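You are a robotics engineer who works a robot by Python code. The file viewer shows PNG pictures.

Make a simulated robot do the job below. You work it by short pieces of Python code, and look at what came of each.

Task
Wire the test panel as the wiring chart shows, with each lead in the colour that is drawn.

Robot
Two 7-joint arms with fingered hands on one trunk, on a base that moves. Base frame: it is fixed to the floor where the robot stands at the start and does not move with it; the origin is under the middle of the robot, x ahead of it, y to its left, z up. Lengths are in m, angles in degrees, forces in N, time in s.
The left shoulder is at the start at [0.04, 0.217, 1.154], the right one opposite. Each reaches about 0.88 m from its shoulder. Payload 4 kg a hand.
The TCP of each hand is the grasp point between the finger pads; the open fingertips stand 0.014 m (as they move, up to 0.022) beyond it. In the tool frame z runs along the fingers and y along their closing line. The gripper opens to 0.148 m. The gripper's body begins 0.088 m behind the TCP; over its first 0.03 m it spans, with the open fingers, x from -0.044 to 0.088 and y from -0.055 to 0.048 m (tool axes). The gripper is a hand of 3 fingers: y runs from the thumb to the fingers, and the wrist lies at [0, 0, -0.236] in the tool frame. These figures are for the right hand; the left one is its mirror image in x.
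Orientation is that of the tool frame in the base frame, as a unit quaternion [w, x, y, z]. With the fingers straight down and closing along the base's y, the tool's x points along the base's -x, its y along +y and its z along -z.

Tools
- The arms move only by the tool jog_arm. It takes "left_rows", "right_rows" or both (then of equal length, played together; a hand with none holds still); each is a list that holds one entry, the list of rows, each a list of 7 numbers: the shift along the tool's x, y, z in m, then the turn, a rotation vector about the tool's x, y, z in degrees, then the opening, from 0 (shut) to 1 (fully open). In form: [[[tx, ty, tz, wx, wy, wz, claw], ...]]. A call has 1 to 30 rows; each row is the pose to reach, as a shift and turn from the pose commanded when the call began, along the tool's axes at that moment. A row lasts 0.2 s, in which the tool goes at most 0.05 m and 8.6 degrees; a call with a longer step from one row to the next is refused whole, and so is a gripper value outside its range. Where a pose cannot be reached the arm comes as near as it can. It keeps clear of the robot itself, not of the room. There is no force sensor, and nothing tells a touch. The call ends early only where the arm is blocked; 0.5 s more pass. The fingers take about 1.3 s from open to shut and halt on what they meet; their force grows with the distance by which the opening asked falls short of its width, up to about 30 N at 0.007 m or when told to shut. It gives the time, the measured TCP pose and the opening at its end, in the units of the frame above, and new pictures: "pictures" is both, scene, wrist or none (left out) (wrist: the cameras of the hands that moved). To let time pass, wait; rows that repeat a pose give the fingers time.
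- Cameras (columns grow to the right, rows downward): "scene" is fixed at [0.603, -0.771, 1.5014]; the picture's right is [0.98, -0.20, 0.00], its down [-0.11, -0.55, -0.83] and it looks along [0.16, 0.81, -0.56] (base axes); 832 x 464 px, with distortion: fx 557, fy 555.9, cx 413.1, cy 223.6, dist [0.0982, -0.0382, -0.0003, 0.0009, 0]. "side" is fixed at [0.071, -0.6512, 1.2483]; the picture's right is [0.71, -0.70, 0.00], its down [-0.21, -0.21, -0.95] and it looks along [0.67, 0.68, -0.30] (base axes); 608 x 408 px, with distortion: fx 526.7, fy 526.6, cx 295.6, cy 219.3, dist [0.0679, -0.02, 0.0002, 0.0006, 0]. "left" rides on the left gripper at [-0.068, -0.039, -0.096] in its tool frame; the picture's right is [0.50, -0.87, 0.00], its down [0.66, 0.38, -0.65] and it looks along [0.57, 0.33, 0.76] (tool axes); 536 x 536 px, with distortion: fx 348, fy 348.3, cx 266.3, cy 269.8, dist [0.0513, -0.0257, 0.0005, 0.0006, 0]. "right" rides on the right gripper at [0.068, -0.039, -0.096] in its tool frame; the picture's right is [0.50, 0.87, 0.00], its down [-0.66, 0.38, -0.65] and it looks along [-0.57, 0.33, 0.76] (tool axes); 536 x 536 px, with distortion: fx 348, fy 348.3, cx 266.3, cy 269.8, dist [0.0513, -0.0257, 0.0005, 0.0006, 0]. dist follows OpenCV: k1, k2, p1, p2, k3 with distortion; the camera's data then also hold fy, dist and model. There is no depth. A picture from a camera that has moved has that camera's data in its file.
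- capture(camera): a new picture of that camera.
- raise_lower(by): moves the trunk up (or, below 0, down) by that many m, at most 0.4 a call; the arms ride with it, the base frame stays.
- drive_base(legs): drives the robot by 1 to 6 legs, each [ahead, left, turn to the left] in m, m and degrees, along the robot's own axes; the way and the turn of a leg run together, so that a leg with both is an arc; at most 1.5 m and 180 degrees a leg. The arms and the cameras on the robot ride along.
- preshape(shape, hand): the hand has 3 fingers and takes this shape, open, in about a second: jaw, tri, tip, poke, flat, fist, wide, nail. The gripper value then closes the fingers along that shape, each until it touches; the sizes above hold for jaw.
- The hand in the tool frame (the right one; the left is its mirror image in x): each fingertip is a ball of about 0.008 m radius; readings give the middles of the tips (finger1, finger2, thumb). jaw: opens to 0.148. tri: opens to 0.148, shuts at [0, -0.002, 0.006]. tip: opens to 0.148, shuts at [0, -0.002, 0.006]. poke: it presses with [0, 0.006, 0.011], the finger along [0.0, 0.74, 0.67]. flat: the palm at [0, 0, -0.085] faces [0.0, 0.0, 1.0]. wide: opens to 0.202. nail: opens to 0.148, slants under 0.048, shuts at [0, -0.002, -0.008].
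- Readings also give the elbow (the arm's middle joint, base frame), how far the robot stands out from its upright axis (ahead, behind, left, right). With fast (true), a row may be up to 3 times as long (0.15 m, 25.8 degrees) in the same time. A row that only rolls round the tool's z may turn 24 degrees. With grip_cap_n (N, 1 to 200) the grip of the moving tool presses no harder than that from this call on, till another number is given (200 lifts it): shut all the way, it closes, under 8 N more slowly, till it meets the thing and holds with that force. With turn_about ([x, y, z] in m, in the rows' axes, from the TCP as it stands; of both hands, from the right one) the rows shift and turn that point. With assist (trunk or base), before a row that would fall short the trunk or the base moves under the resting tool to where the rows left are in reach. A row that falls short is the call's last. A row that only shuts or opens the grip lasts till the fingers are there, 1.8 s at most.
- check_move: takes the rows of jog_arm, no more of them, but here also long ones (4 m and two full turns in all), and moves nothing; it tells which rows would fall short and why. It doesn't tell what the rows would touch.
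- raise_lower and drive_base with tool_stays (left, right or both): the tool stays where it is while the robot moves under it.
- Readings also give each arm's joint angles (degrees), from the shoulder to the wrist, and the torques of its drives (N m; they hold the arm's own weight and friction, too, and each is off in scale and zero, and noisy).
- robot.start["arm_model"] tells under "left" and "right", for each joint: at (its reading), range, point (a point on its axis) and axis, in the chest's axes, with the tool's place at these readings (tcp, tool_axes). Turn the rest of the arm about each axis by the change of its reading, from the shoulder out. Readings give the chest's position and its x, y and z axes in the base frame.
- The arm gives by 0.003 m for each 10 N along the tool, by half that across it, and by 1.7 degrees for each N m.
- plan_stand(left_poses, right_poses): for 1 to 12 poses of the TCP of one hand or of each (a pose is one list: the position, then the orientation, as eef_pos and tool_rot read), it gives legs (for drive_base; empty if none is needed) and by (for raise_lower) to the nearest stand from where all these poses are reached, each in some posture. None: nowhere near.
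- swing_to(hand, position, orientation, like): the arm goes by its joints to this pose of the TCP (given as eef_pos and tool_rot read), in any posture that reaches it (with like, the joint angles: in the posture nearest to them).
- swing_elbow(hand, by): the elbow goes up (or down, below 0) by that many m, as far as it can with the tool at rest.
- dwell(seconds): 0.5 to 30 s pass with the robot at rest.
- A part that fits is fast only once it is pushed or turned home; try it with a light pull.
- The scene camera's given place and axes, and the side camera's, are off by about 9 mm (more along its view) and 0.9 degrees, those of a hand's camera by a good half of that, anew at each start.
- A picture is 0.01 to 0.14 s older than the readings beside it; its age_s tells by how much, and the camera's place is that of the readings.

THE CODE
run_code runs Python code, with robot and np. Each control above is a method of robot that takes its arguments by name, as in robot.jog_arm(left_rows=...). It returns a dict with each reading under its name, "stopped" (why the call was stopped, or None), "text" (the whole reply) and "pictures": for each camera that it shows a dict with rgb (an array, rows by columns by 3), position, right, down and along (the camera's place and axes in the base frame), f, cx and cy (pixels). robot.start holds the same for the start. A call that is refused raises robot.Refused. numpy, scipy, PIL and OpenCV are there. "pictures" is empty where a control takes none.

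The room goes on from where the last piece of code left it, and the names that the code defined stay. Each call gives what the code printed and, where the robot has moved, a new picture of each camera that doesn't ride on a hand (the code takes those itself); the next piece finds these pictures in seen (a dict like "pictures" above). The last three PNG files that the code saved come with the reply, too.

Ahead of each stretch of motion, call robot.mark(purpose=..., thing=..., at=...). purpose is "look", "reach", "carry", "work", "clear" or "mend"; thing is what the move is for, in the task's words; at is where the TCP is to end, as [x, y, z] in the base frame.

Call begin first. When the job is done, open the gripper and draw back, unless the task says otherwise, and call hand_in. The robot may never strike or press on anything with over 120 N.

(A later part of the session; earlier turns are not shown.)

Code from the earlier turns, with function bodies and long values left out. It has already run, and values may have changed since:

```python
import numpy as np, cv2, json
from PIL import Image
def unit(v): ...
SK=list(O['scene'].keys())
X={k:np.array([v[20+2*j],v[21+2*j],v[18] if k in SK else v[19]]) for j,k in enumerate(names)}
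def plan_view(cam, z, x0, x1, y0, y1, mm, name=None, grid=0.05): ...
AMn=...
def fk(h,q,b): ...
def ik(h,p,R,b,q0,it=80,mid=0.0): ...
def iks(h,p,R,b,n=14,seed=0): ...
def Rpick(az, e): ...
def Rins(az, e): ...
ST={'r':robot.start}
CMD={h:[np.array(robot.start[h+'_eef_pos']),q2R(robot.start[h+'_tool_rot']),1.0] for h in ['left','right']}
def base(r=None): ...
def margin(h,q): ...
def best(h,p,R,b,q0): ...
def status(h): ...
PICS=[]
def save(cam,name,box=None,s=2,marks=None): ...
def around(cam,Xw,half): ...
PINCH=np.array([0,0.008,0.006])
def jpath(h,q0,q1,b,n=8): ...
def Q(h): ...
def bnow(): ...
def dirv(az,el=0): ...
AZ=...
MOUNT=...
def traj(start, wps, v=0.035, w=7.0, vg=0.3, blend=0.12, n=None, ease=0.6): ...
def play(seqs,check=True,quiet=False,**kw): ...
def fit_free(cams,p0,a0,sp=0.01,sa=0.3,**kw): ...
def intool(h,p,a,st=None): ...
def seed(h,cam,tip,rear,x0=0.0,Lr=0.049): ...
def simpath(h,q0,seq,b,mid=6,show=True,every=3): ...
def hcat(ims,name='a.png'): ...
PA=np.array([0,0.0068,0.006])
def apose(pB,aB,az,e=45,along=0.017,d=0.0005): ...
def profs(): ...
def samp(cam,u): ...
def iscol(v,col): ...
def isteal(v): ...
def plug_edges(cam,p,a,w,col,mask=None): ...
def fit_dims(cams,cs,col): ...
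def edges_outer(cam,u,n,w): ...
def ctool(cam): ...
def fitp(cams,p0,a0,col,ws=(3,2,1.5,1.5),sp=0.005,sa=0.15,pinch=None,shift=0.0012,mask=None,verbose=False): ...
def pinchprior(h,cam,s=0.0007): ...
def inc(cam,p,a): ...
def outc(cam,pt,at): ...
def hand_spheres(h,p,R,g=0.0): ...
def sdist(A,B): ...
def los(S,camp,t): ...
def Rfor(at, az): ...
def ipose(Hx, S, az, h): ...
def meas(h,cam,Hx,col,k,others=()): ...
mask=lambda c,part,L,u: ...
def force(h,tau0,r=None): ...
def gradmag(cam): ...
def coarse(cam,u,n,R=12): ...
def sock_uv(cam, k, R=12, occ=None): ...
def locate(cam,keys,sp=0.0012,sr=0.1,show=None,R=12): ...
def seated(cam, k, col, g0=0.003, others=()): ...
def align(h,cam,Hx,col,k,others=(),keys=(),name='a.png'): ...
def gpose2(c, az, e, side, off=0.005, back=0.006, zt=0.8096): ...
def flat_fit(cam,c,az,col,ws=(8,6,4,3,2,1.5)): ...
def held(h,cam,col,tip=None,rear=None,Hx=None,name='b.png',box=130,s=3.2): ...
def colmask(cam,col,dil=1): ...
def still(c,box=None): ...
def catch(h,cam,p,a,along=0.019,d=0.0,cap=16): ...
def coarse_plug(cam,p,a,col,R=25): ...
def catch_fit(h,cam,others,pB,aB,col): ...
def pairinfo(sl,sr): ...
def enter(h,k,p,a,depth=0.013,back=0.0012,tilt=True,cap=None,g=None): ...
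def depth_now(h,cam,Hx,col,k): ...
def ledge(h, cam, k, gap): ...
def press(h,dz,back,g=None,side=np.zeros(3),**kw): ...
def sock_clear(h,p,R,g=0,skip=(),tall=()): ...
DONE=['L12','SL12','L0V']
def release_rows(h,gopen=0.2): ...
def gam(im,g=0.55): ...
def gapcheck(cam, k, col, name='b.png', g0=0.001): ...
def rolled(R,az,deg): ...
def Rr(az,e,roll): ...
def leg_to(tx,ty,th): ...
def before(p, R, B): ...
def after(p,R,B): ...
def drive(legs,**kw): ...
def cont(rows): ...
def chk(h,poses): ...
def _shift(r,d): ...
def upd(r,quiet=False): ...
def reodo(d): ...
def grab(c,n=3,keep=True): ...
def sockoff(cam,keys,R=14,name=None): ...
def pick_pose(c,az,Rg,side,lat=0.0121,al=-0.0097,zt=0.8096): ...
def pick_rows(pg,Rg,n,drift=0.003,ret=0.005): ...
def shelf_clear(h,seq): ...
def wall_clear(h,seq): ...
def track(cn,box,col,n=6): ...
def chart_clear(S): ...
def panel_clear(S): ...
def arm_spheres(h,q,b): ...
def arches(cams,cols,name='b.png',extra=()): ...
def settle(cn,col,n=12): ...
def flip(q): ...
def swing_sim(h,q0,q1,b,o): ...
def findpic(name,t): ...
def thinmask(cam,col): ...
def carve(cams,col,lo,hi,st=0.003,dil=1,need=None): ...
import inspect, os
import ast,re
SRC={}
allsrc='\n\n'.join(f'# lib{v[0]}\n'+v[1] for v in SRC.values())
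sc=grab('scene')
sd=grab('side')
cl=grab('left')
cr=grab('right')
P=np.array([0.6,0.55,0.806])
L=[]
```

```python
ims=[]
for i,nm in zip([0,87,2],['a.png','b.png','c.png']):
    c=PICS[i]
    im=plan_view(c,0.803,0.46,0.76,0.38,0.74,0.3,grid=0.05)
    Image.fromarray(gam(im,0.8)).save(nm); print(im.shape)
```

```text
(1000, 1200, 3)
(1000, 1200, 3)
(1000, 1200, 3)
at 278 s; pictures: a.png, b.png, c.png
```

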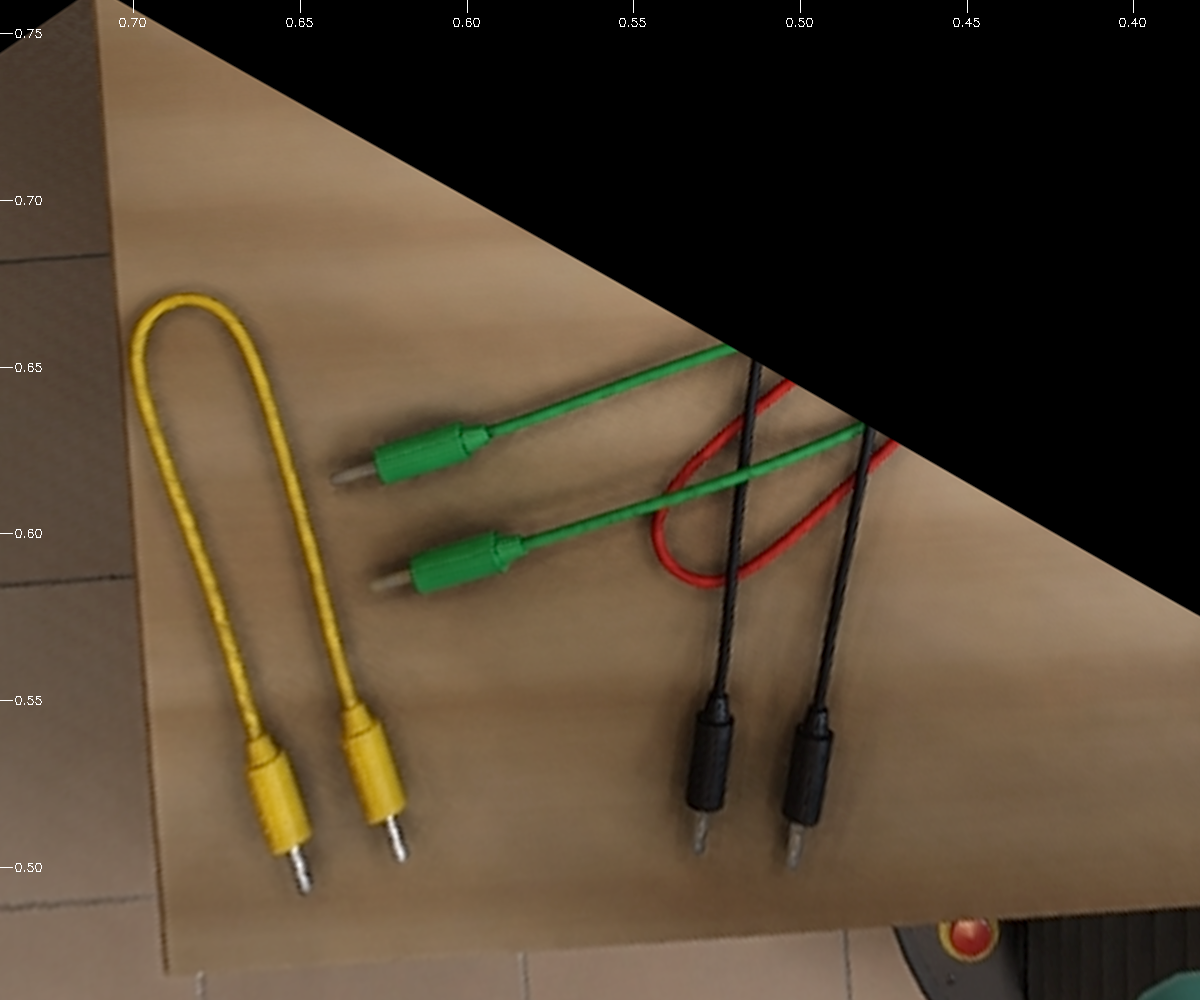

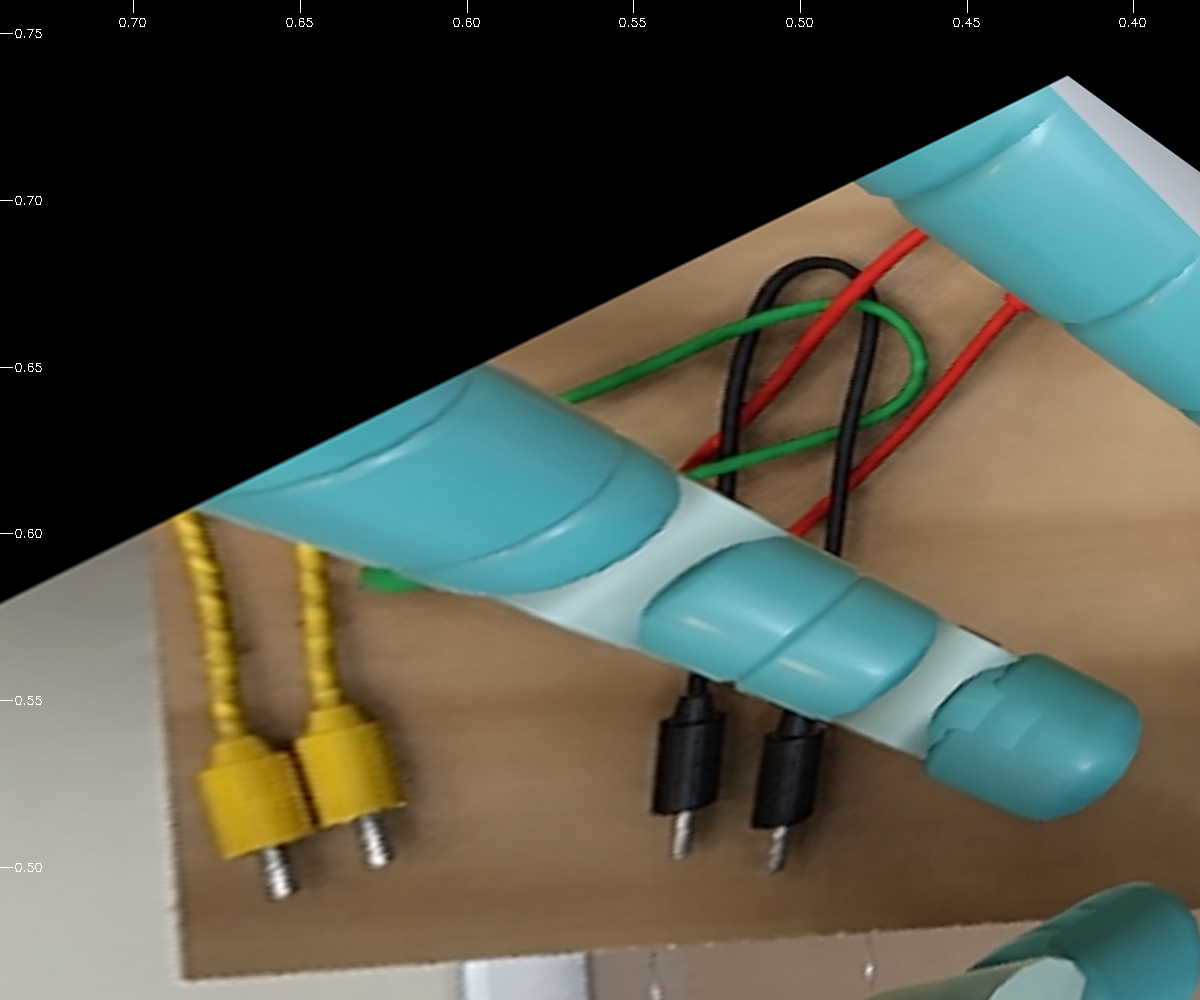

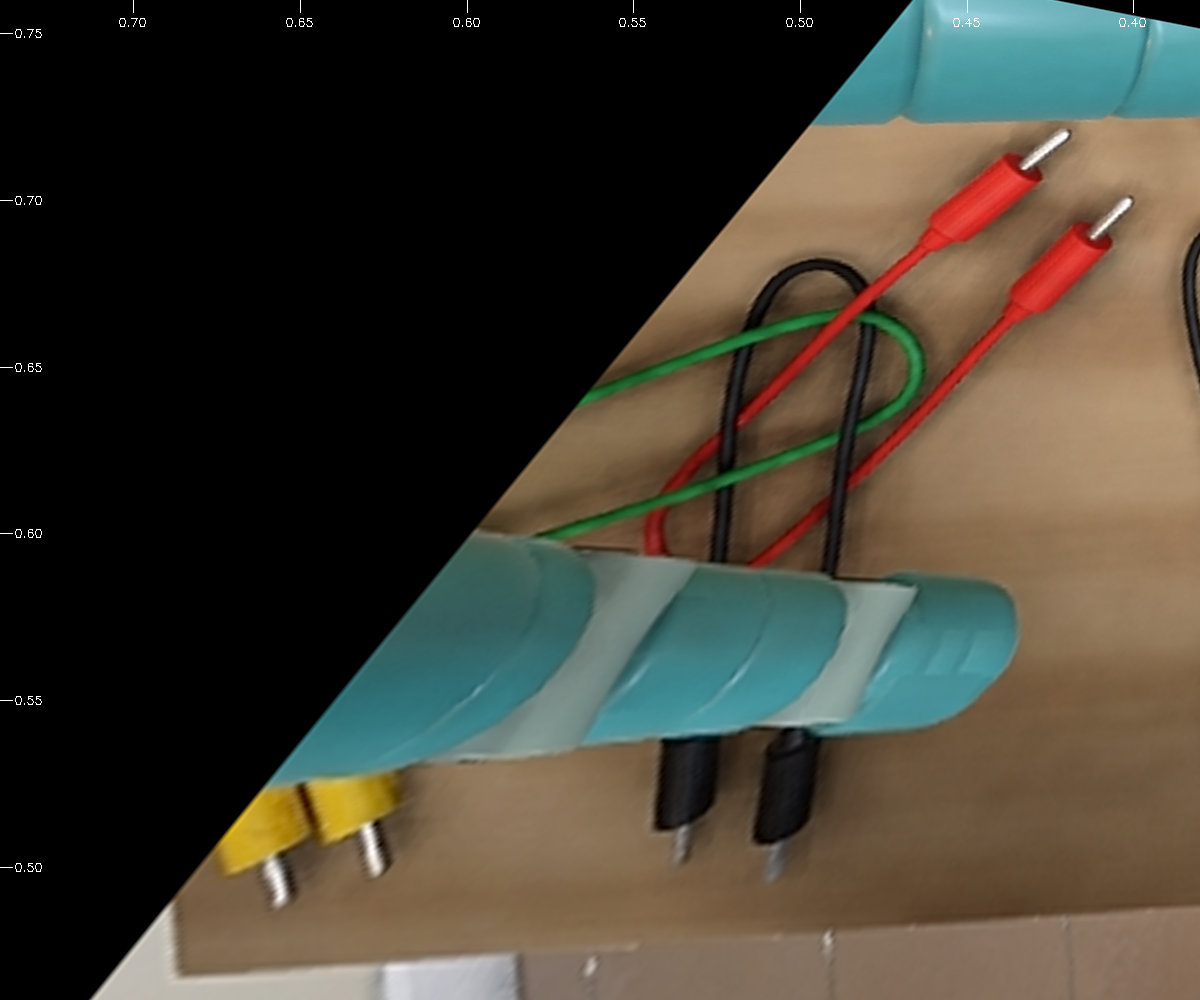

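```python
print({k:(X[k].round(4).tolist(),round(AZ[k],1)) for k in X if k not in SK and k in AZ})
for h in ('left','right'):
    p,R,pts,axs=fk(h,Q(h),bnow()); print(h,np.linalg.norm(np.diff(pts,axis=0),axis=1).round(3),pts.round(3).tolist())
c0=PICS[0]
for nm,c,az in [('Y1a',[0.522,0.657,.806],197),('Y1b',[0.529,0.628,.806],197)]:
    print(nm,flat_fit(c0,np.array(c),az,'yellow'))
HP=(np.array([0,0.0,0.0]),)
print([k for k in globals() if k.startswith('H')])
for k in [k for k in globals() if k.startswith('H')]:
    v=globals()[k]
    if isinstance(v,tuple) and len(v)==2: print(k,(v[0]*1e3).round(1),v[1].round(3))
print(ST['r']['text'][:2500])
```

```text
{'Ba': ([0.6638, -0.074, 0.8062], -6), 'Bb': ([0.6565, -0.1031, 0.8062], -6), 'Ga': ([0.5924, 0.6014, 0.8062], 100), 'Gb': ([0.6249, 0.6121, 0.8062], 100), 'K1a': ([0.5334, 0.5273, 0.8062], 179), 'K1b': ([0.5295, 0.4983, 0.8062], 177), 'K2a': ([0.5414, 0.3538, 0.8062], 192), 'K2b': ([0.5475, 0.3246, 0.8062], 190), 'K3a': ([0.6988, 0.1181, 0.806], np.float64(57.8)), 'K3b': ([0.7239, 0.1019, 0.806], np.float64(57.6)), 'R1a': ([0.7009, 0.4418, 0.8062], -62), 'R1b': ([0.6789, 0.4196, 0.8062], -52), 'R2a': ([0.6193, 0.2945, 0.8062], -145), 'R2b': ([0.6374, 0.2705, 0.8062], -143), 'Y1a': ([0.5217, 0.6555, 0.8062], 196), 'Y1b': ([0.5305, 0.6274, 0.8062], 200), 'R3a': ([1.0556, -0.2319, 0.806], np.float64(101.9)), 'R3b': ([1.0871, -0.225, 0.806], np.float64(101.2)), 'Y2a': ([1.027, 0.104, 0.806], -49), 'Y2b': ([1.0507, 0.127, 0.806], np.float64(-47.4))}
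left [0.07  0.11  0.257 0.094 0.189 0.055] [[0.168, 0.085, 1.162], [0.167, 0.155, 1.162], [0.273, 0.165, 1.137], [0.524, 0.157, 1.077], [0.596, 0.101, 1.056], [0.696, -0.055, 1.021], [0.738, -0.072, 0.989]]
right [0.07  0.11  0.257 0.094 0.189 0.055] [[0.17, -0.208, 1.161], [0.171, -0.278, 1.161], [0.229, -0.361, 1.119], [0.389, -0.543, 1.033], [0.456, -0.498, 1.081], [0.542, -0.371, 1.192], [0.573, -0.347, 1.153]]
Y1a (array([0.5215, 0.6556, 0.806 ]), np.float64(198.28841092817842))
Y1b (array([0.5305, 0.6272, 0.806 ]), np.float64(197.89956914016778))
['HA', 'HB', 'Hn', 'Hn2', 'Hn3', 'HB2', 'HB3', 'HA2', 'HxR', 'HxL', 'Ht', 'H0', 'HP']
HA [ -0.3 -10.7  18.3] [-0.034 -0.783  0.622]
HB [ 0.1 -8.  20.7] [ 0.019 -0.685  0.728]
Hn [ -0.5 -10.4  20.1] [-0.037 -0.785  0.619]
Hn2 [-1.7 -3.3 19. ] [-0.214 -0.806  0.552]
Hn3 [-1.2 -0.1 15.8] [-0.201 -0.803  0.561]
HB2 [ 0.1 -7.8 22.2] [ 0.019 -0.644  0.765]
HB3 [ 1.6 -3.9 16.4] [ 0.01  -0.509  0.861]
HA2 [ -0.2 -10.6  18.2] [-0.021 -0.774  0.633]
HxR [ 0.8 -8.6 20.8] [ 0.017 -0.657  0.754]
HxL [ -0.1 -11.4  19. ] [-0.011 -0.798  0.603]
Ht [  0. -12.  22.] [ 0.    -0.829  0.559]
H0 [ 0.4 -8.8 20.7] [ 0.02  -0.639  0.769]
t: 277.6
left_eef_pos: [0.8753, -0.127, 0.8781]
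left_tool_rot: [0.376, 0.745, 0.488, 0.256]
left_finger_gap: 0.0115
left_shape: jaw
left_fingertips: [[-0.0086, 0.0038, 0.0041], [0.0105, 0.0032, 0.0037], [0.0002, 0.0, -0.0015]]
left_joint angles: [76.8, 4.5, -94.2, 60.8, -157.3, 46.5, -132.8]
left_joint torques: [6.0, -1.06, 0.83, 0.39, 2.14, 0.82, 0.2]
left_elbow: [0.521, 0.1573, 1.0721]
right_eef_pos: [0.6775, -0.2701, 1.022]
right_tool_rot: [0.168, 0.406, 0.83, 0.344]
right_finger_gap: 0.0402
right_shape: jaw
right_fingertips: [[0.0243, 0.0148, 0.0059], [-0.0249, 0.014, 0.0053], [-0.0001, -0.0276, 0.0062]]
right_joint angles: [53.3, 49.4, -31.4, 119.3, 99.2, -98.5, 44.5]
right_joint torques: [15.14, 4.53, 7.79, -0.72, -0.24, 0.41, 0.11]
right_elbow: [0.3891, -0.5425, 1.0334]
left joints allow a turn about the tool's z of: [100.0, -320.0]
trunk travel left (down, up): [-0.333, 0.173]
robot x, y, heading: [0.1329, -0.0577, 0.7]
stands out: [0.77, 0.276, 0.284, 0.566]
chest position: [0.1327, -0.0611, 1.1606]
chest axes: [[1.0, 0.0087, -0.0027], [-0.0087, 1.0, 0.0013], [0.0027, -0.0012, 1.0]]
at 278 s; pictures: none, as the robot has not moved
```

```python
HPK=(np.array([0,-0.0114,0.019]),unit(np.array([0,-0.81,0.586])))   # picked plug
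HCT=(np.array([0.0004,-0.0086,0.0207]),unit(np.array([0,-0.655,0.755])))   # caught plug
def bestb(h,p,R,b,sgn=-1,n=10):
    o=[(m,q) for m,q in iks(h,p,R,b,n=n) if q[5]*sgn>0]
    return o[0] if o else (-1,None)
cY=np.array([0.5305,0.6272,0.806]); azY=198
qL=flip(Q('left')); print(qL)
for bx,by,hd in [(0.13,0.12,0),(0.16,0.15,0),(0.2,0.15,0),(0.2,0.2,0),(0.16,0.2,0),(0.2,0.1,0),(0.17,0.1,8),(0.17,0.15,8)]:
    b=(bx,by,hd,1.16); out=[]
    for azp in (183,198):
        Rg=Rpick(azp,47); pg,n=pick_pose(cY,azY,Rg,1); m,q=bestb('left',pg,Rg,b); out.append(('pick',azp,round(m),None if q is None else q.round().astype(int).tolist()))
    p,R=ipose(HPK,X['LSIG'],-30,0); m,q=best('left',p,R,b,qL); out.append(('LSIG',round(m),q.round().astype(int).tolist()))
    p,R=ipose(HCT,X['D5'],15,0); m,q=best('right',p,R,b,Q('right')); out.append(('D5',round(m),q.round().astype(int).tolist()))
    print(b); [print('   ',o) for o in out]
```

```text
[ 76.8   4.5 -94.2  60.8  22.7 -46.5  47.2]
(0.13, 0.12, 0, 1.16)
    ('pick', 183, 35, [78, 13, 110, 37, -84, -126, -1])
    ('pick', 198, 19, [77, 24, 119, 21, -72, -141, 28])
    ('LSIG', 30, [66, 7, -73, 72, 46, -59, 58])
    ('D5', 48, [60, 25, -42, 69, 65, -80, 34])
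(0.16, 0.15, 0, 1.16)
    ('pick', 183, 26, [80, 3, 108, 59, -89, -114, -17])
    ('pick', 198, 33, [81, 10, 114, 53, -84, -123, 1])
    ('LSIG', 27, [65, 4, -74, 77, 43, -65, 65])
    ('D5', 54, [56, 31, -41, 78, 68, -82, 37])
(0.2, 0.15, 0, 1.16)
    ('pick', 183, 22, [80, -1, 107, 72, -92, -107, -29])
    ('pick', 198, 29, [82, 6, 112, 67, -87, -115, -13])
    ('LSIG', 29, [62, 6, -73, 88, 42, -74, 71])
    ('D5', 54, [53, 37, -43, 90, 70, -85, 45])
(0.2, 0.2, 0, 1.16)
    ('pick', 183, 15, [81, -8, 109, 80, -92, -105, -29])
    ('pick', 198, 22, [83, -1, 113, 76, -88, -112, -14])
    ('LSIG', 22, [64, -1, -76, 80, 41, -72, 73])
    ('D5', 57, [51, 40, -38, 87, 73, -83, 37])
(0.16, 0.2, 0, 1.16)
    ('pick', 183, 18, [81, -5, 110, 68, -90, -112, -18])
    ('pick', 198, 25, [83, 2, 114, 64, -85, -119, -2])
    ('LSIG', 20, [67, -3, -76, 69, 42, -63, 66])
    ('D5', 57, [55, 34, -36, 75, 71, -81, 29])
(0.2, 0.1, 0, 1.16)
    ('pick', 183, 30, [78, 7, 106, 62, -91, -110, -27])
    ('pick', 198, 35, [80, 15, 112, 55, -86, -119, -8])
    ('LSIG', 37, [61, 14, -72, 94, 44, -73, 69])
    ('D5', 53, [55, 33, -47, 91, 67, -87, 52])
(0.17, 0.1, 8, 1.16)
    ('pick', 183, 30, [78, 7, 108, 37, -85, -125, -3])
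    ('pick', 198, 15, [77, 19, 118, 17, -72, -143, 29])
    ('LSIG', 26, [65, 3, -76, 77, 46, -61, 59])
    ('D5', 53, [52, 40, -41, 91, 67, -86, 51])
(0.17, 0.15, 8, 1.16)
    ('pick', 183, 20, [80, -3, 109, 52, -88, -119, -10])
    ('pick', 198, 27, [81, 4, 115, 44, -81, -128, 10])
    ('LSIG', 18, [67, -5, -78, 70, 45, -60, 61])
    ('D5', 54, [49, 44, -37, 90, 70, -84, 44])
at 278 s; pictures: none, as the robot has not moved
```

```python
def manifold(h,p,R,b,n=120):
    m=AMn[h]; rg=np.random.default_rng(1); out=[]
    for i in range(n):
        q0=rg.uniform(m['rng'][:,0]*.9,m['rng'][:,1]*.9); q,e=ik(h,p,R,b,q0,it=50)
        if e<1e-3: out.append(q)
    out.sort(key=lambda q:(q[5]>0,q[2])); last=None
    for q in out:
        if last is None or np.abs(q-last).max()>14:
            pts=fk(h,q,b)[2]; print(q.round().astype(int),'m',round(margin(h,q)),'el',pts[3].round(2),'wr',pts[5].round(2)); last=q
for b in [(0.2,0.12,0,1.16),(0.19,0.3,0,1.16)]:
    Rg=Rpick(185,47); pg,n=pick_pose(cY,azY,Rg,1); print(b); manifold('left',pg,Rg,b)
```

```text
(0.2, 0.12, 0, 1.16)
[  97   52 -145   66  160 -111   40] m 2 el [0.48 0.61 1.17] wr [0.7  0.64 0.99]
[  83   58 -115   66  154 -130   56] m 10 el [0.45 0.63 1.12] wr [0.7  0.64 0.99]
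[  74   60  -98   66  154 -141   65] m 10 el [0.44 0.64 1.1 ] wr [0.7  0.64 0.99]
[  62   59  -77   66  160 -159   82] m 4 el [0.43 0.64 1.07] wr [0.7  0.64 0.99]
[  57    6   67   66  -17 -162    2] m 2 el [0.55 0.4  0.98] wr [0.7  0.64 0.99]
[  63    4   77   66  -44 -142  -14] m 22 el [0.56 0.39 1.  ] wr [0.7  0.64 0.99]
[  73    4   95   66  -74 -121  -24] m 27 el [0.59 0.39 1.05] wr [0.7  0.64 0.99]
[  81    6  112   66  -96 -106  -26] m 29 el [0.59 0.4  1.1 ] wr [0.7  0.64 0.99]
[  91   11  130   66 -121  -94  -21] m 17 el [0.59 0.43 1.15] wr [0.7  0.64 0.99]
[  96   17  143   66 -138  -89  -13] m 4 el [0.58 0.46 1.17] wr [0.7  0.64 0.99]
[  83   58 -115   66 -119  129  143] m 29 el [0.45 0.63 1.12] wr [0.7  0.64 0.99]
[  63   60  -79   66 -157  157  123] m 7 el [0.43 0.64 1.07] wr [0.7  0.64 0.99]
[ 57   6  67  66  18 162  38] m 2 el [0.55 0.4  0.98] wr [0.7  0.64 0.99]
[ 84   7 117  66  13 102  91] m 30 el [0.6  0.41 1.11] wr [0.7  0.64 0.99]
[ 96  18 145  66 -12  89 115] m 2 el [0.58 0.46 1.18] wr [0.7  0.64 0.99]
(0.19, 0.3, 0, 1.16)
[ 100   39 -145   87  162  -95   56] m 2 el [0.52 0.73 1.19] wr [0.7  0.64 0.99]
[  84   48 -114   87  155 -117   77] m 9 el [0.49 0.77 1.12] wr [0.7  0.64 0.99]
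[  75   50  -99   87  156 -128   87] m 8 el [0.48 0.78 1.09] wr [0.7  0.64 0.99]
[  62   50  -77   87  162 -148  105] m 2 el [0.46 0.78 1.05] wr [0.7  0.64 0.99]
[  58  -21   70   87  -26 -162    7] m 2 el [0.53 0.41 0.98] wr [0.7  0.64 0.99]
[  81  -21  109   87  -85 -110  -20] m 2 el [0.58 0.41 1.1 ] wr [0.7  0.64 0.99]
[ 89 -17 122  87 -99 -99 -20] m 6 el [0.59 0.43 1.14] wr [0.7  0.64 0.99]
[  97  -11  138   87 -118  -87  -15] m 9 el [0.59 0.47 1.19] wr [0.7  0.64 0.99]
[  67   50  -85   87 -129  140  170] m 2 el [0.47 0.78 1.06] wr [0.7  0.64 0.99]
[  56   49  -68   87 -154  162  153] m 2 el [0.45 0.77 1.03] wr [0.7  0.64 0.99]
[ 58 -21  70  87   9 162  42] m 2 el [0.53 0.41 0.98] wr [0.7  0.64 0.99]
[ 90 -17 124  87  20  98 101] m 6 el [0.59 0.43 1.14] wr [0.7  0.64 0.99]
[100  -8 144  87   8  83 120] m 3 el [0.59 0.48 1.2 ] wr [0.7  0.64 0.99]
at 278 s; pictures: none, as the robot has not moved
```

```python
q0p=np.array([83,58,-115,66,154,-130,56.])
for b in [(0.2,0.05,0,1.16),(0.2,0.12,0,1.16),(0.2,0.2,0,1.16),(0.14,0.15,0,1.16),(0.2,0.12,0,1.26),(0.2,0.12,0,1.08),(0.15,0.25,0,1.26)]:
    s=''
    for azp in (170,183,198,210):
        Rg=Rpick(azp,47); pg,n=pick_pose(cY,azY,Rg,1); m,q=best('left',pg,Rg,b,q0p); s+=f'  {azp}: {round(m)} {q.round().astype(int).tolist()}'
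    print(b,s)
print(AMn['left']['ax'].round(2), AMn['left']['at'])
p,R,pts,axs=fk('left',Q('left'),bnow()); print([round(np.degrees(np.arccos(axs[i]@axs[i+1]))) for i in range(6)])
```

```text
(0.2, 0.05, 0, 1.16)   170: 22 [78, 59, -107, 60, 142, -135, 40]  183: 14 [76, 58, -104, 49, 150, -139, 46]  198: 5 [72, 56, -97, 36, 159, -146, 55]  210: 2 [67, 53, -82, 24, 162, -157, 67]
(0.2, 0.12, 0, 1.16)   170: 18 [82, 59, -112, 74, 146, -132, 53]  183: 11 [80, 59, -109, 67, 153, -133, 59]  198: 4 [76, 60, -103, 60, 160, -135, 66]  210: -1 [66, 63, -85, 57, 162, -142, 79]
(0.2, 0.2, 0, 1.16)   170: 15 [84, 55, -114, 84, 149, -128, 64]  183: 10 [81, 57, -110, 80, 154, -128, 70]  198: 6 [77, 60, -103, 76, 158, -127, 77]  210: 4 [72, 63, -95, 75, 160, -125, 83]
(0.14, 0.15, 0, 1.16)   170: 13 [81, 47, -111, 59, 151, -136, 51]  183: 6 [79, 47, -107, 51, 158, -139, 59]  198: -1 [71, 49, -89, 45, 162, -150, 76]  210: -1 [69, 51, -84, 42, 162, -146, 80]
(0.2, 0.12, 0, 1.26)   170: 32 [61, 52, -94, 59, 132, -126, 43]  183: 26 [59, 51, -88, 50, 138, -130, 49]  198: 22 [55, 50, -78, 41, 142, -134, 57]  210: 20 [51, 50, -68, 35, 144, -138, 64]
(0.2, 0.12, 0, 1.08)   170: 6 [102, 60, -127, 80, 158, -137, 57]  183: -1 [104, 60, -133, 75, 162, -132, 59]  198: -1 [106, 65, -133, 73, 162, -127, 65]  210: -1 [104, 69, -128, 74, 162, -124, 72]
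(0.15, 0.25, 0, 1.26)   170: 24 [66, 39, -98, 60, 140, -128, 58]  183: 20 [63, 40, -92, 55, 144, -129, 65]  198: 17 [59, 42, -84, 52, 147, -130, 73]  210: 16 [55, 45, -76, 52, 148, -128, 80]
[[ 0.   -1.   -0.  ]
 [ 0.97  0.   -0.25]
 [-0.16 -0.76 -0.63]
 [-0.16  0.66 -0.74]
 [-0.88  0.24  0.41]
 [-0.1   0.86  0.5 ]
 [-0.01 -0.    1.  ]] [-14.72 130.89   1.78 107.21 -76.01  77.65 -96.46]
[90, 90, 90, 90, 60, 60]
at 278 s; pictures: none, as the robot has not moved
```

```python
qLi=np.array([61,14,-72,94,44,-73,69.]); qRi=np.array([55,33,-47,91,67,-87,52.])
def rep(h,p,R,b,q0):
    m,q=best(h,p,R,b,q0); return f'{round(m)} {q.round().astype(int).tolist()}'
for b in [(0.21,0.10,0,1.16),(0.21,0.10,0,1.24),(0.21,0.05,0,1.24)]:
    print(b)
    for nm,c,az,azg,side in [('Y1b',cY,198,184,1),('R1a',X['R1a'],-47,-47,1),('K1b',X['K1b'],177,170,1),('Ga',X['Ga'],104,104,1)]:
        Rg=Rpick(azg,47); pg,n=pick_pose(c,az,Rg,side)
        o=[(m,q) for m,q in iks('left',pg,Rg,b,n=24)]
        seen_=[]; s=''
        for m,q in o:
            key=(q[5]>0,q[2]>20)
            if key not in seen_: seen_.append(key); s+=f' | {round(m)} {q.round().astype(int).tolist()}'
        print('  ',nm,s)
    for k,az in [('LSIG',-30),('V5',-10),('GND',10),('SDA',10),('SCL',10)]:
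        print('   L',k,az,rep('left',*ipose(HPK,X[k],az,0),b,qLi))
    for k,az in [('D5',15),('VCC',20),('GGND',20),('GSCL',20),('GSDA',20)]:
        print('   R',k,az,rep('right',*ipose(HCT,X[k],az,0),b,qRi))
```

```text
(0.21, 0.1, 0, 1.16)
   Y1b  | 30 [78, 7, 107, 65, -91, -108, -29] | 29 [65, 6, 83, 65, 28, 132, 61] | 12 [74, 61, -98, 65, 152, -141, 62] | 6 [95, 55, -141, 65, -98, 114, 144]
   R1a  | 42 [11, 57, -10, 102, -118, 73, -55] | 21 [89, -2, 122, 102, -21, -120, 66] | 20 [93, 73, -127, 102, 126, -21, 137] | 7 [23, 12, 36, 102, 157, 156, -128]
   K1b  | 17 [74, 55, -98, 91, -133, 138, 155] | 13 [78, 55, -104, 91, 151, -132, 75] | 9 [98, -8, 138, 91, 9, 72, 108] | 5 [54, -18, 66, 91, -45, -141, -30]
   Ga  | 22 [24, -1, 24, 108, -4, -139, -76] | 22 [24, -1, 25, 108, 71, 137, -1] | 20 [69, 61, -94, 108, 112, -144, 31] | 10 [98, 53, -137, 108, -149, 112, 128]
   L LSIG -30 37 [58, 14, -69, 96, 44, -76, 69]
   L V5 -10 17 [60, -6, -73, 81, 36, -97, 97]
   L GND 10 -1 [66, -21, -80, 57, 42, -109, 121]
   L SDA 10 -1 [74, -21, -94, 54, 56, -106, 131]
   L SCL 10 -1 [75, -21, -96, 52, 60, -109, 135]
   R D5 15 50 [58, 36, -54, 94, 68, -84, 56]
   R VCC 20 59 [54, 47, -44, 85, 81, -74, 26]
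   R GGND 20 64 [53, 49, -41, 80, 85, -73, 18]
   R GSCL 20 47 [49, 53, -44, 97, 80, -74, 33]
   R GSDA 20 52 [48, 56, -42, 92, 85, -72, 25]
(0.21, 0.1, 0, 1.24)
   Y1b  | 34 [69, 11, 109, 53, -85, -108, -21] | 33 [63, 54, -94, 52, -131, 129, 135] | 33 [57, 10, 81, 52, 40, 131, 72] | 24 [54, 54, -76, 52, 138, -140, 55]
   R1a  | 51 [29, 67, -55, 93, -91, 37, -54] | 22 [77, -1, 123, 93, -11, -119, 68] | 16 [8, 31, 11, 93, 94, -96, 156] | 7 [23, 5, 45, 93, 157, 142, -135]
   K1b  | 24 [61, 51, -90, 81, 140, -133, 71] | 17 [62, 51, -92, 81, -135, 131, 155] | 8 [46, -15, 65, 81, -34, -139, -20] | 7 [48, -16, 68, 81, 40, 135, 57]
   Ga  | 28 [16, 5, 17, 99, 5, -135, -60] | 25 [15, 8, 14, 99, 85, 139, 19] | 24 [17, 1, 22, 99, -3, -128, -68] | 22 [18, -1, 24, 99, 85, 124, 20]
   L LSIG -30 35 [50, 12, -70, 89, 32, -65, 64]
   L V5 -10 15 [51, -8, -73, 73, 23, -85, 92]
   L GND 10 -1 [65, -21, -95, 49, 43, -96, 126]
   L SDA 10 -1 [59, -21, -83, 48, 32, -99, 121]
   L SCL 10 -1 [58, -21, -80, 48, 29, -100, 121]
   R D5 15 56 [48, 33, -51, 88, 58, -75, 49]
   R VCC 20 65 [46, 44, -43, 79, 75, -64, 18]
   R GGND 20 68 [46, 45, -41, 74, 80, -63, 10]
   R GSCL 20 53 [41, 50, -43, 91, 72, -64, 26]
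   R GSDA 20 57 [40, 52, -41, 87, 78, -61, 18]
(0.21, 0.05, 0, 1.24)
   Y1b  | 33 [67, 22, 109, 35, -82, -114, -13] | 32 [63, 51, -98, 34, -131, 128, 121] | 32 [62, 21, 94, 34, 33, 122, 85] | 21 [53, 50, -66, 34, 127, -143, 42]
   R1a  | 59 [24, 67, -47, 85, -82, 44, -71] | 27 [75, 5, 120, 85, -11, -121, 72] | 25 [8, 45, 1, 85, 103, -82, 147] | 6 [25, 11, 48, 85, 158, 142, -138]
   K1b  | 27 [59, 54, -88, 76, 137, -134, 64] | 25 [63, 54, -94, 76, -136, 129, 147] | 15 [46, -8, 64, 76, -32, -139, -22] | 15 [43, -6, 58, 76, 39, 149, 45]
   Ga  | 33 [16, 10, 20, 95, 93, 130, 22] | 32 [17, 9, 22, 95, 3, -127, -68] | 30 [18, 7, 25, 95, 92, 124, 22] | 30 [15, 14, 16, 95, 14, -134, -58]
   L LSIG -30 42 [49, 19, -68, 94, 35, -63, 61]
   L V5 -10 23 [48, 0, -69, 82, 23, -87, 89]
   L GND 10 5 [52, -18, -72, 58, 21, -99, 112]
   L SDA 10 -1 [58, -21, -80, 51, 29, -97, 117]
   L SCL 10 -1 [58, -21, -81, 49, 30, -98, 119]
   R D5 15 50 [50, 27, -54, 88, 55, -78, 55]
   R VCC 20 61 [47, 40, -46, 83, 69, -67, 28]
   R GGND 20 64 [46, 43, -44, 80, 73, -65, 20]
   R GSCL 20 49 [42, 46, -46, 95, 67, -68, 35]
   R GSDA 20 52 [41, 49, -44, 92, 71, -65, 28]
at 278 s; pictures: none, as the robot has not moved
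```

```python
rows,bk=release_rows('left',0.19)
p1,R1,g1=rows[-1]
ret=traj(rows[-1],[(p1+bk*0.06+[0,0,0.022],R1,0.19),(np.array([0.70,-0.02,1.0]),Rins(-35,48),0.16)])
seq=rows+ret; print(len(seq))
for i,x in enumerate(seq[:9]): print(i,(x[0]).round(4),sock_clear('left',x[0],x[1],x[2],skip=['D6']))
w,qe=simpath('left',Q('left'),seq,bnow(),every=4); print(w)
print(chk('left',seq[3::2]+[seq[-1]])['text'][:600])
B=(0.205,0.07,0.7); b2=(0.201,0.065,0.5,1.24)
Rg=Rpick(184,47); pg,n=pick_pose(cY,azY,Rg,1); m,q1=best('left',pg+[0,0,0.07],Rg,b2,[53,50,-66,40,130,-142,45]); print(m,q1.round())
jpath('left',qe,q1,b2,n=12)
print(min(sdist(hand_spheres('left',*x),hand_spheres('right',*CMD['right'])) for x in seq))
```

```text
12
0 [ 0.8754 -0.1272  0.8734] ([(0.0003, 'GND'), (0.0025, 'SDA')], 0.0062)
1 [ 0.8759 -0.1258  0.8801] ([(-0.0003, 'GND'), (0.0039, 'SDA')], 0.0099)
2 [ 0.8731 -0.1247  0.8841] ([(0.0012, 'GND'), (0.0043, 'SDA')], 0.012)
3 [ 0.8648 -0.1212  0.8891] ([(0.0028, 'GND'), (0.006, 'SDA')], 0.0155)
4 [ 0.8501 -0.115   0.895 ] ([(0.0069, 'GND'), (0.011, 'SDA')], 0.0215)
5 [ 0.8275 -0.1051  0.9046] ([(0.0191, 'GND'), (0.0302, 'SDA')], 0.0311)
6 [ 0.8017 -0.0915  0.9189] ([(0.0466, 'GND'), (0.0547, 'V5')], 0.046)
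7 [ 0.7765 -0.0745  0.938 ] ([(0.0796, 'V5'), (0.0813, 'GND')], 0.0664)
8 [ 0.752  -0.057   0.9578] ([(0.1104, 'V5'), (0.1173, 'GND')], 0.0872)
0 [  77.    4.  -96.   58. -153.   45. -134.] e 0.0 tcp [ 0.88 -0.13  0.87] wr [ 0.7  -0.05  1.02] el [0.52 0.15 1.08]
4 [  82.    9. -100.   71. -157.   50. -126.] e 0.0 tcp [ 0.85 -0.12  0.9 ] wr [ 0.68 -0.04  1.04] el [0.53 0.18 1.1 ]
8 [  95.   24. -105.  103. -149.   59. -127.] e 0.0 tcp [ 0.75 -0.06  0.96] wr [0.6  0.03 1.12] el [0.51 0.28 1.18]
11 [ 104.   32. -107.  113. -134.   58. -136.] e 0.0 tcp [ 0.7  -0.02  1.  ] wr [0.57 0.07 1.18] el [0.48 0.33 1.23]
4.084114378193419
every row is in reach
left fingertips at the last pose, as now bent (base frame): [[0.698, -0.03, 0.999], [0.708, -0.014, 0.998], [0.697, -0.019, 0.999]]
14.073642829438683 [  75.   57. -103.   51.  150. -138.   49.]
0.0 tcp [0.772 0.107 1.079] z [ 0.55 -0.38 -0.74] wrist [0.64 0.2  1.25] elb [0.55 0.46 1.31]
0.08 tcp [0.757 0.083 1.073] z [ 0.38 -0.58 -0.72] wrist [0.67 0.22 1.24] elb [0.55 0.47 1.3 ]
0.17 tcp [0.772 0.068 1.098] z [ 0.34 -0.76 -0.56] wrist [0.69 0.25 1.23] elb [0.55 0.48 1.28]
0.25 tcp [0.822 0.083 1.136] z [ 0.46 -0.82 -0.33] wrist [0.71 0.28 1.21] elb [0.54 0.49 1.27]
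0.33 tcp [0.892 0.143 1.162] z [ 0.69 -0.71 -0.15] wrist [0.73 0.31 1.2 ] elb [0.53 0.5  1.26]
0.42 tcp [0.955 0.248 1.158] z [ 0.9  -0.42 -0.09] wrist [0.74 0.35 1.18] elb [0.53 0.51 1.24]
0.5 tcp [0.982 0.378 1.118] z [ 0.98 -0.03 -0.18] wrist [0.75 0.38 1.16] elb [0.52 0.52 1.23]
0.58 tcp [0.958 0.505 1.053] z [ 0.86  0.34 -0.37] wrist [0.75 0.42 1.14] elb [0.51 0.53 1.22]
0.67 tcp [0.885 0.601 0.981] z [ 0.56  0.57 -0.6 ] wrist [0.75 0.47 1.12] elb [0.5  0.54 1.21]
0.75 tcp [0.784 0.653 0.922] z [ 0.16  0.61 -0.78] wrist [0.75 0.51 1.1 ] elb [0.49 0.55 1.2 ]
0.83 tcp [0.682 0.663 0.888] z [-0.23  0.47 -0.85] wrist [0.74 0.55 1.09] elb [0.48 0.56 1.19]
0.92 tcp [0.597 0.647 0.88 ] z [-0.52  0.22 -0.83] wrist [0.72 0.59 1.07] elb [0.46 0.57 1.18]
1.0 tcp [0.538 0.626 0.891] z [-0.68 -0.05 -0.73] wrist [0.7  0.64 1.06] elb [0.45 0.57 1.18]
0.11319789204494658
at 278 s; pictures: scene, side
```

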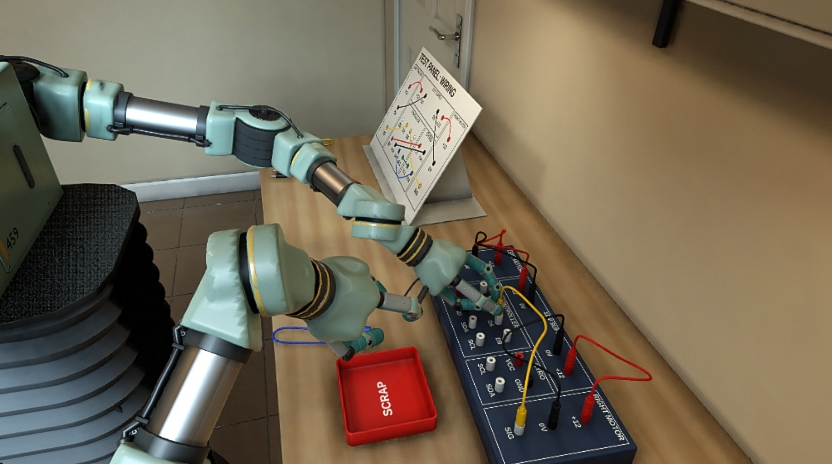

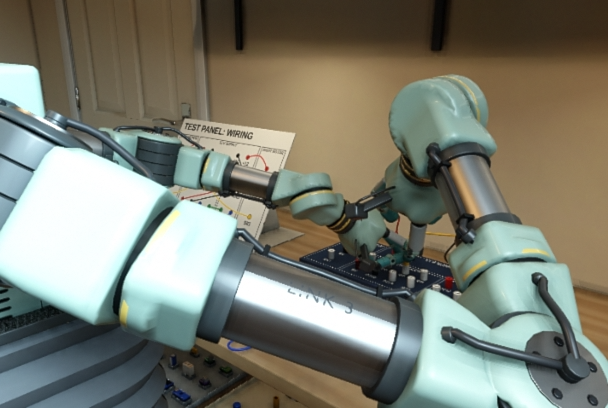

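```python
def swsim(h,q0,q1,b):
    ts=np.linspace(0,1,25); P=[];cc=9;gp=9;o='left' if h=='right' else 'right'
    for t in ts:
        q=np.array(q0)*(1-t)+np.array(q1)*t; p,R,pts,_=fk(h,q,b); P.append(p); S=hand_spheres(h,p,R,0.16)
        cc=min(cc,chart_clear(S)); gp=min(gp,sdist(S,hand_spheres(o,*CMD[o])))
    P=np.array(P); d=unit(P[-1]-P[0]); v=P-P[0]; dev=np.linalg.norm(v-np.outer(v@d,d),axis=1).max()
    return dict(len=round(np.linalg.norm(np.diff(P,axis=0),axis=1).sum(),2),straight=round(np.linalg.norm(P[-1]-P[0]),2),dev=round(dev,2),chart=cc,gap=round(gp,3),zmin=P[:,2].min().round(3),xmax=P[:,0].max().round(2))
b=bnow()
for pr,Rr_ in [([0.73,-0.06,0.97],Rins(-35,35)),([0.72,-0.08,1.0],Rins(-45,25)),([0.70,-0.02,1.0],Rins(-35,48))]:
    ret=traj(rows[-1],[(p1+bk*0.06+[0,0,0.022],R1,0.19),(np.array(pr),Rr_,0.16)])
    w,qe=simpath('left',Q('left'),rows+ret,b,show=False); print(pr,round(w),qe.round())
    for pe,Re in [([0.62,0.15,1.0],Rins(0,70)),([0.58,0.25,0.98],Rins(0,90)),([0.66,0.05,1.0],Rins(-20,55)),([0.55,0.3,0.95],Rins(0,100))]:
        m,q1=best('left',np.array(pe),Re,b,[70,30,-85,100,80,-90,60]); print('   ',pe,round(m),q1.round(),swsim('left',qe,q1,b))
```

```text
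[0.73, -0.06, 0.97] 2 [  95.   29. -107.  111. -161.   52. -117.]
    [0.62, 0.15, 1.0] 23 [ 102.   47.  -94.  121.  112. -101.  105.] {'len': np.float64(0.77), 'straight': np.float64(0.24), 'dev': np.float64(0.22), 'chart': np.float64(0.2092), 'gap': np.float64(0.079), 'zmin': np.float64(0.964), 'xmax': np.float64(0.76)}
    [0.58, 0.25, 0.98] 31 [ 103.   57.  -98.  109.  133. -110.   87.] {'len': np.float64(0.87), 'straight': np.float64(0.34), 'dev': np.float64(0.22), 'chart': np.float64(0.1282), 'gap': np.float64(0.098), 'zmin': np.float64(0.962), 'xmax': np.float64(0.81)}
    [0.66, 0.05, 1.0] 22 [ 89.  39. -83. 122.  91. -95.  92.] {'len': np.float64(0.72), 'straight': np.float64(0.13), 'dev': np.float64(0.24), 'chart': np.float64(0.2562), 'gap': np.float64(0.06), 'zmin': np.float64(0.963), 'xmax': np.float64(0.74)}
    [0.55, 0.3, 0.95] 24 [ 101.   61. -102.  104.  140. -116.   80.] {'len': np.float64(0.92), 'straight': np.float64(0.4), 'dev': np.float64(0.23), 'chart': np.float64(0.1001), 'gap': np.float64(0.109), 'zmin': np.float64(0.944), 'xmax': np.float64(0.83)}
[0.72, -0.08, 1.0] -1 [  75.   33.  -82.  112. -159.   49. -142.]
    [0.62, 0.15, 1.0] 23 [ 102.   47.  -94.  121.  112. -101.  105.] {'len': np.float64(0.74), 'straight': np.float64(0.25), 'dev': np.float64(0.21), 'chart': np.float64(0.2118), 'gap': np.float64(0.081), 'zmin': np.float64(1.0), 'xmax': np.float64(0.76)}
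    [0.58, 0.25, 0.98] 31 [ 103.   57.  -98.  109.  133. -110.   87.] {'len': np.float64(0.84), 'straight': np.float64(0.36), 'dev': np.float64(0.22), 'chart': np.float64(0.1285), 'gap': np.float64(0.096), 'zmin': np.float64(0.979), 'xmax': np.float64(0.81)}
    [0.66, 0.05, 1.0] 22 [ 89.  39. -83. 122.  91. -95.  92.] {'len': np.float64(0.67), 'straight': np.float64(0.14), 'dev': np.float64(0.23), 'chart': np.float64(0.2562), 'gap': np.float64(0.071), 'zmin': np.float64(1.0), 'xmax': np.float64(0.74)}
    [0.55, 0.3, 0.95] 24 [ 101.   61. -102.  104.  140. -116.   80.] {'len': np.float64(0.9), 'straight': np.float64(0.42), 'dev': np.float64(0.23), 'chart': np.float64(0.0998), 'gap': np.float64(0.104), 'zmin': np.float64(0.944), 'xmax': np.float64(0.83)}
[0.7, -0.02, 1.0] 4 [ 104.   32. -107.  113. -134.   58. -136.]
    [0.62, 0.15, 1.0] 23 [ 102.   47.  -94.  121.  112. -101.  105.] {'len': np.float64(0.75), 'straight': np.float64(0.19), 'dev': np.float64(0.21), 'chart': np.float64(0.2171), 'gap': np.float64(0.101), 'zmin': np.float64(1.0), 'xmax': np.float64(0.75)}
    [0.58, 0.25, 0.98] 31 [ 103.   57.  -98.  109.  133. -110.   87.] {'len': np.float64(0.85), 'straight': np.float64(0.3), 'dev': np.float64(0.21), 'chart': np.float64(0.1429), 'gap': np.float64(0.118), 'zmin': np.float64(0.98), 'xmax': np.float64(0.8)}
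    [0.66, 0.05, 1.0] 22 [ 89.  39. -83. 122.  91. -95.  92.] {'len': np.float64(0.69), 'straight': np.float64(0.08), 'dev': np.float64(0.23), 'chart': np.float64(0.2562), 'gap': np.float64(0.085), 'zmin': np.float64(0.999), 'xmax': np.float64(0.73)}
    [0.55, 0.3, 0.95] 24 [ 101.   61. -102.  104.  140. -116.   80.] {'len': np.float64(0.91), 'straight': np.float64(0.36), 'dev': np.float64(0.23), 'chart': np.float64(0.1141), 'gap': np.float64(0.125), 'zmin': np.float64(0.947), 'xmax': np.float64(0.82)}
at 278 s; pictures: none, as the robot has not moved
```

```python
b=bnow(); b2=(0.201,0.065,0.5,1.24)
for pr,Rr_ in [([0.76,-0.085,0.94],Rins(-40,33)),([0.75,-0.10,0.95],Rins(-50,30)),([0.74,-0.10,0.96],Rins(-55,25))]:
    ret=traj(rows[-1],[(p1+bk*0.05+[0,0,0.02],R1,0.19),(np.array(pr),Rr_,0.16)])
    w,qe=simpath('left',Q('left'),rows+ret,b,show=False); print(pr,round(w),qe.round(), 'gap',round(min(sdist(hand_spheres('left',*x),hand_spheres('right',*CMD['right'])) for x in ret),3))
    for pe,Re in [([0.72,0.12,0.97],Rins(-20,45)),([0.70,0.2,0.96],Rins(-20,55)),([0.66,0.1,0.98],Rins(-35,45)),([0.62,0.35,0.95],Rins(-20,70))]:
        m,q1=best('left',np.array(pe),Re,b,[70,30,-85,100,80,-90,60]); print('   ',pe,round(m),q1.round(),list(swsim('left',qe,q1,b).values()))
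```

```text
[0.76, -0.085, 0.94] 3 [  86.   26. -102.  100. -158.   43. -125.] gap 0.113
    [0.72, 0.12, 0.97] 28 [ 71.  48. -69. 116.  73. -82.  71.] [np.float64(0.65), np.float64(0.21), np.float64(0.21), np.float64(0.1622), np.float64(0.063), np.float64(0.939), np.float64(0.79)]
    [0.7, 0.2, 0.96] 32 [ 74.  57. -71. 112.  89. -82.  58.] [np.float64(0.7), np.float64(0.29), np.float64(0.2), np.float64(0.1148), np.float64(0.086), np.float64(0.939), np.float64(0.82)]
    [0.66, 0.1, 0.98] 19 [ 71.  54. -68. 125.  80. -75.  57.] [np.float64(0.63), np.float64(0.21), np.float64(0.2), np.float64(0.2113), np.float64(0.072), np.float64(0.938), np.float64(0.76)]
    [0.62, 0.35, 0.95] 37 [ 77.  73. -72. 107. 111. -92.  39.] [np.float64(0.83), np.float64(0.46), np.float64(0.23), np.float64(0.0962), np.float64(0.126), np.float64(0.939), np.float64(0.83)]
[0.75, -0.1, 0.95] 3 [  87.   27. -104.   98. -150.   29. -131.] gap 0.113
    [0.72, 0.12, 0.97] 28 [ 71.  48. -69. 116.  73. -82.  71.] [np.float64(0.61), np.float64(0.22), np.float64(0.2), np.float64(0.1603), np.float64(0.07), np.float64(0.95), np.float64(0.8)]
    [0.7, 0.2, 0.96] 32 [ 74.  57. -71. 112.  89. -82.  58.] [np.float64(0.66), np.float64(0.3), np.float64(0.2), np.float64(0.1088), np.float64(0.091), np.float64(0.95), np.float64(0.82)]
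    [0.66, 0.1, 0.98] 19 [ 71.  54. -68. 125.  80. -75.  57.] [np.float64(0.58), np.float64(0.22), np.float64(0.19), np.float64(0.2042), np.float64(0.075), np.float64(0.95), np.float64(0.76)]
    [0.62, 0.35, 0.95] 37 [ 77.  73. -72. 107. 111. -92.  39.] [np.float64(0.82), np.float64(0.47), np.float64(0.24), np.float64(0.0917), np.float64(0.118), np.float64(0.95), np.float64(0.84)]
[0.74, -0.1, 0.96] 2 [  86.   30. -103.   99. -150.   20. -131.] gap 0.113
    [0.72, 0.12, 0.97] 28 [ 71.  48. -69. 116.  73. -82.  71.] [np.float64(0.59), np.float64(0.22), np.float64(0.2), np.float64(0.1585), np.float64(0.081), np.float64(0.96), np.float64(0.8)]
    [0.7, 0.2, 0.96] 32 [ 74.  57. -71. 112.  89. -82.  58.] [np.float64(0.65), np.float64(0.3), np.float64(0.21), np.float64(0.1056), np.float64(0.103), np.float64(0.96), np.float64(0.82)]
    [0.66, 0.1, 0.98] 19 [ 71.  54. -68. 125.  80. -75.  57.] [np.float64(0.56), np.float64(0.22), np.float64(0.19), np.float64(0.1979), np.float64(0.086), np.float64(0.96), np.float64(0.77)]
    [0.62, 0.35, 0.95] 37 [ 77.  73. -72. 107. 111. -92.  39.] [np.float64(0.81), np.float64(0.47), np.float64(0.25), np.float64(0.0921), np.float64(0.12), np.float64(0.95), np.float64(0.84)]
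at 278 s; pictures: none, as the robot has not moved
```

```python
open('lib36.py','w').write('''
def swsim_doc(): pass
''')
rows,bk=release_rows('left',0.18)
rows=[(p+dirv(-22-90)*min(i,2)*0.0006,R,g) for i,(p,R,g) in enumerate(rows)]
p1,R1,g1=rows[-1]
pr=np.array([0.75,-0.095,0.95])
ret=traj(rows[-1],[(p1+bk*0.05+[0,0,0.018],R1,0.18),(pr,Rins(-45,32),0.16)],v=0.028)
robot.mark(purpose='clear',thing='yellow plug in D6',at=[float(v) for v in pr])
play({'left':rows+ret})
```

```text
left t 280.4 p [ 0.7484 -0.093   0.9515] err mm [-1.6  2.   1.5] deg 0.34 gap 0.0238 q [  83.   28.  -95.  102. -154.   44. -137.] elb [np.float64(0.4975084601828252), np.float64(0.3063650685912186), np.float64(1.1121)]
   tips [[-0.0181, 0.0097, 0.0057], [0.0178, 0.0103, 0.0063], [0.0004, -0.0202, 0.0064]] tau [12.27, 0.47, 9.1, 0.9, -0.58, -0.34, 0.14]
at 280 s; pictures: scene, side
```

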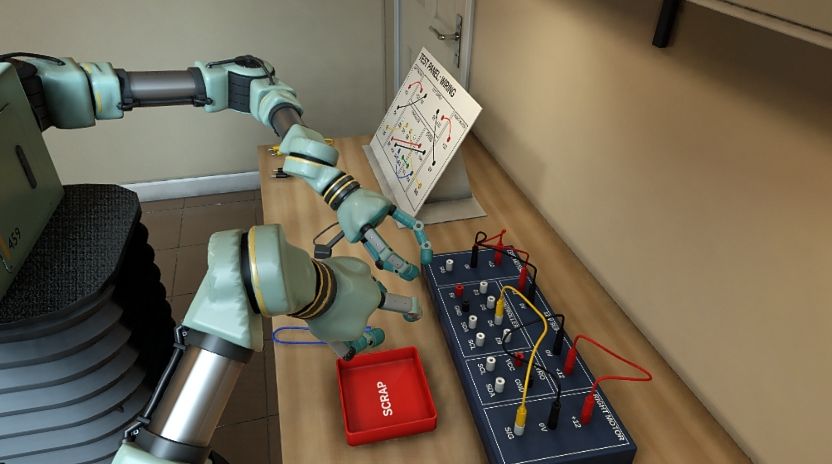

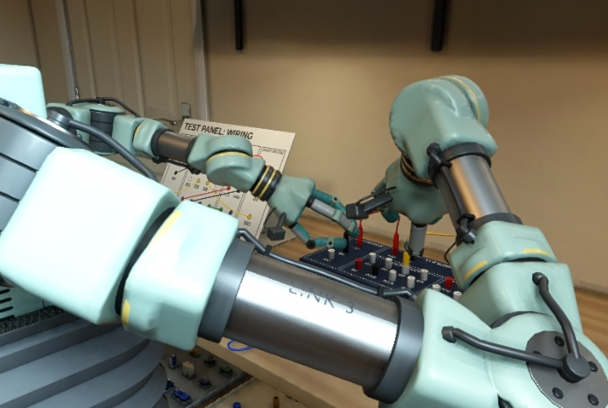

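```python
sc=grab('scene'); cl=grab('left'); cr=grab('right')
hcat([gam(save(c,None,box=around(c,X['D6']+[0,0,.01],hh),s=450/hh/1.6),0.7) for c,hh in [(sc,22),(cl,50),(cr,35)]],'a.png')
hcat([gam(save(cl,None,s=1.5),0.7),gam(save(cr,None,s=1.5),0.7)],'c.png')
b=bnow()
for pe,Re in [([0.66,0.16,0.97],Rins(-30,52)),([0.67,0.12,0.98],Rins(-35,45)),([0.68,0.14,0.98],Rins(-40,40))]:
    m,q1=best('left',np.array(pe),Re,b,[70,30,-85,100,80,-90,60]); print('   ',pe,round(m),q1.round(),swsim('left',Q('left'),q1,b))
```

```text
[0.66, 0.16, 0.97] 22 [ 74.  59. -70. 122.  89. -79.  55.] {'len': np.float64(0.66), 'straight': np.float64(0.27), 'dev': np.float64(0.2), 'chart': np.float64(0.168), 'gap': np.float64(0.084), 'zmin': np.float64(0.957), 'xmax': np.float64(0.77)}
    [0.67, 0.12, 0.98] 22 [ 70.  56. -67. 122.  82. -72.  51.] {'len': np.float64(0.61), 'straight': np.float64(0.23), 'dev': np.float64(0.19), 'chart': np.float64(0.1919), 'gap': np.float64(0.08), 'zmin': np.float64(0.957), 'xmax': np.float64(0.76)}
    [0.68, 0.14, 0.98] 26 [ 66.  61. -64. 118.  84. -60.  34.] {'len': np.float64(0.57), 'straight': np.float64(0.24), 'dev': np.float64(0.17), 'chart': np.float64(0.1689), 'gap': np.float64(0.094), 'zmin': np.float64(0.956), 'xmax': np.float64(0.76)}
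at 280 s; pictures: a.png, c.png
```

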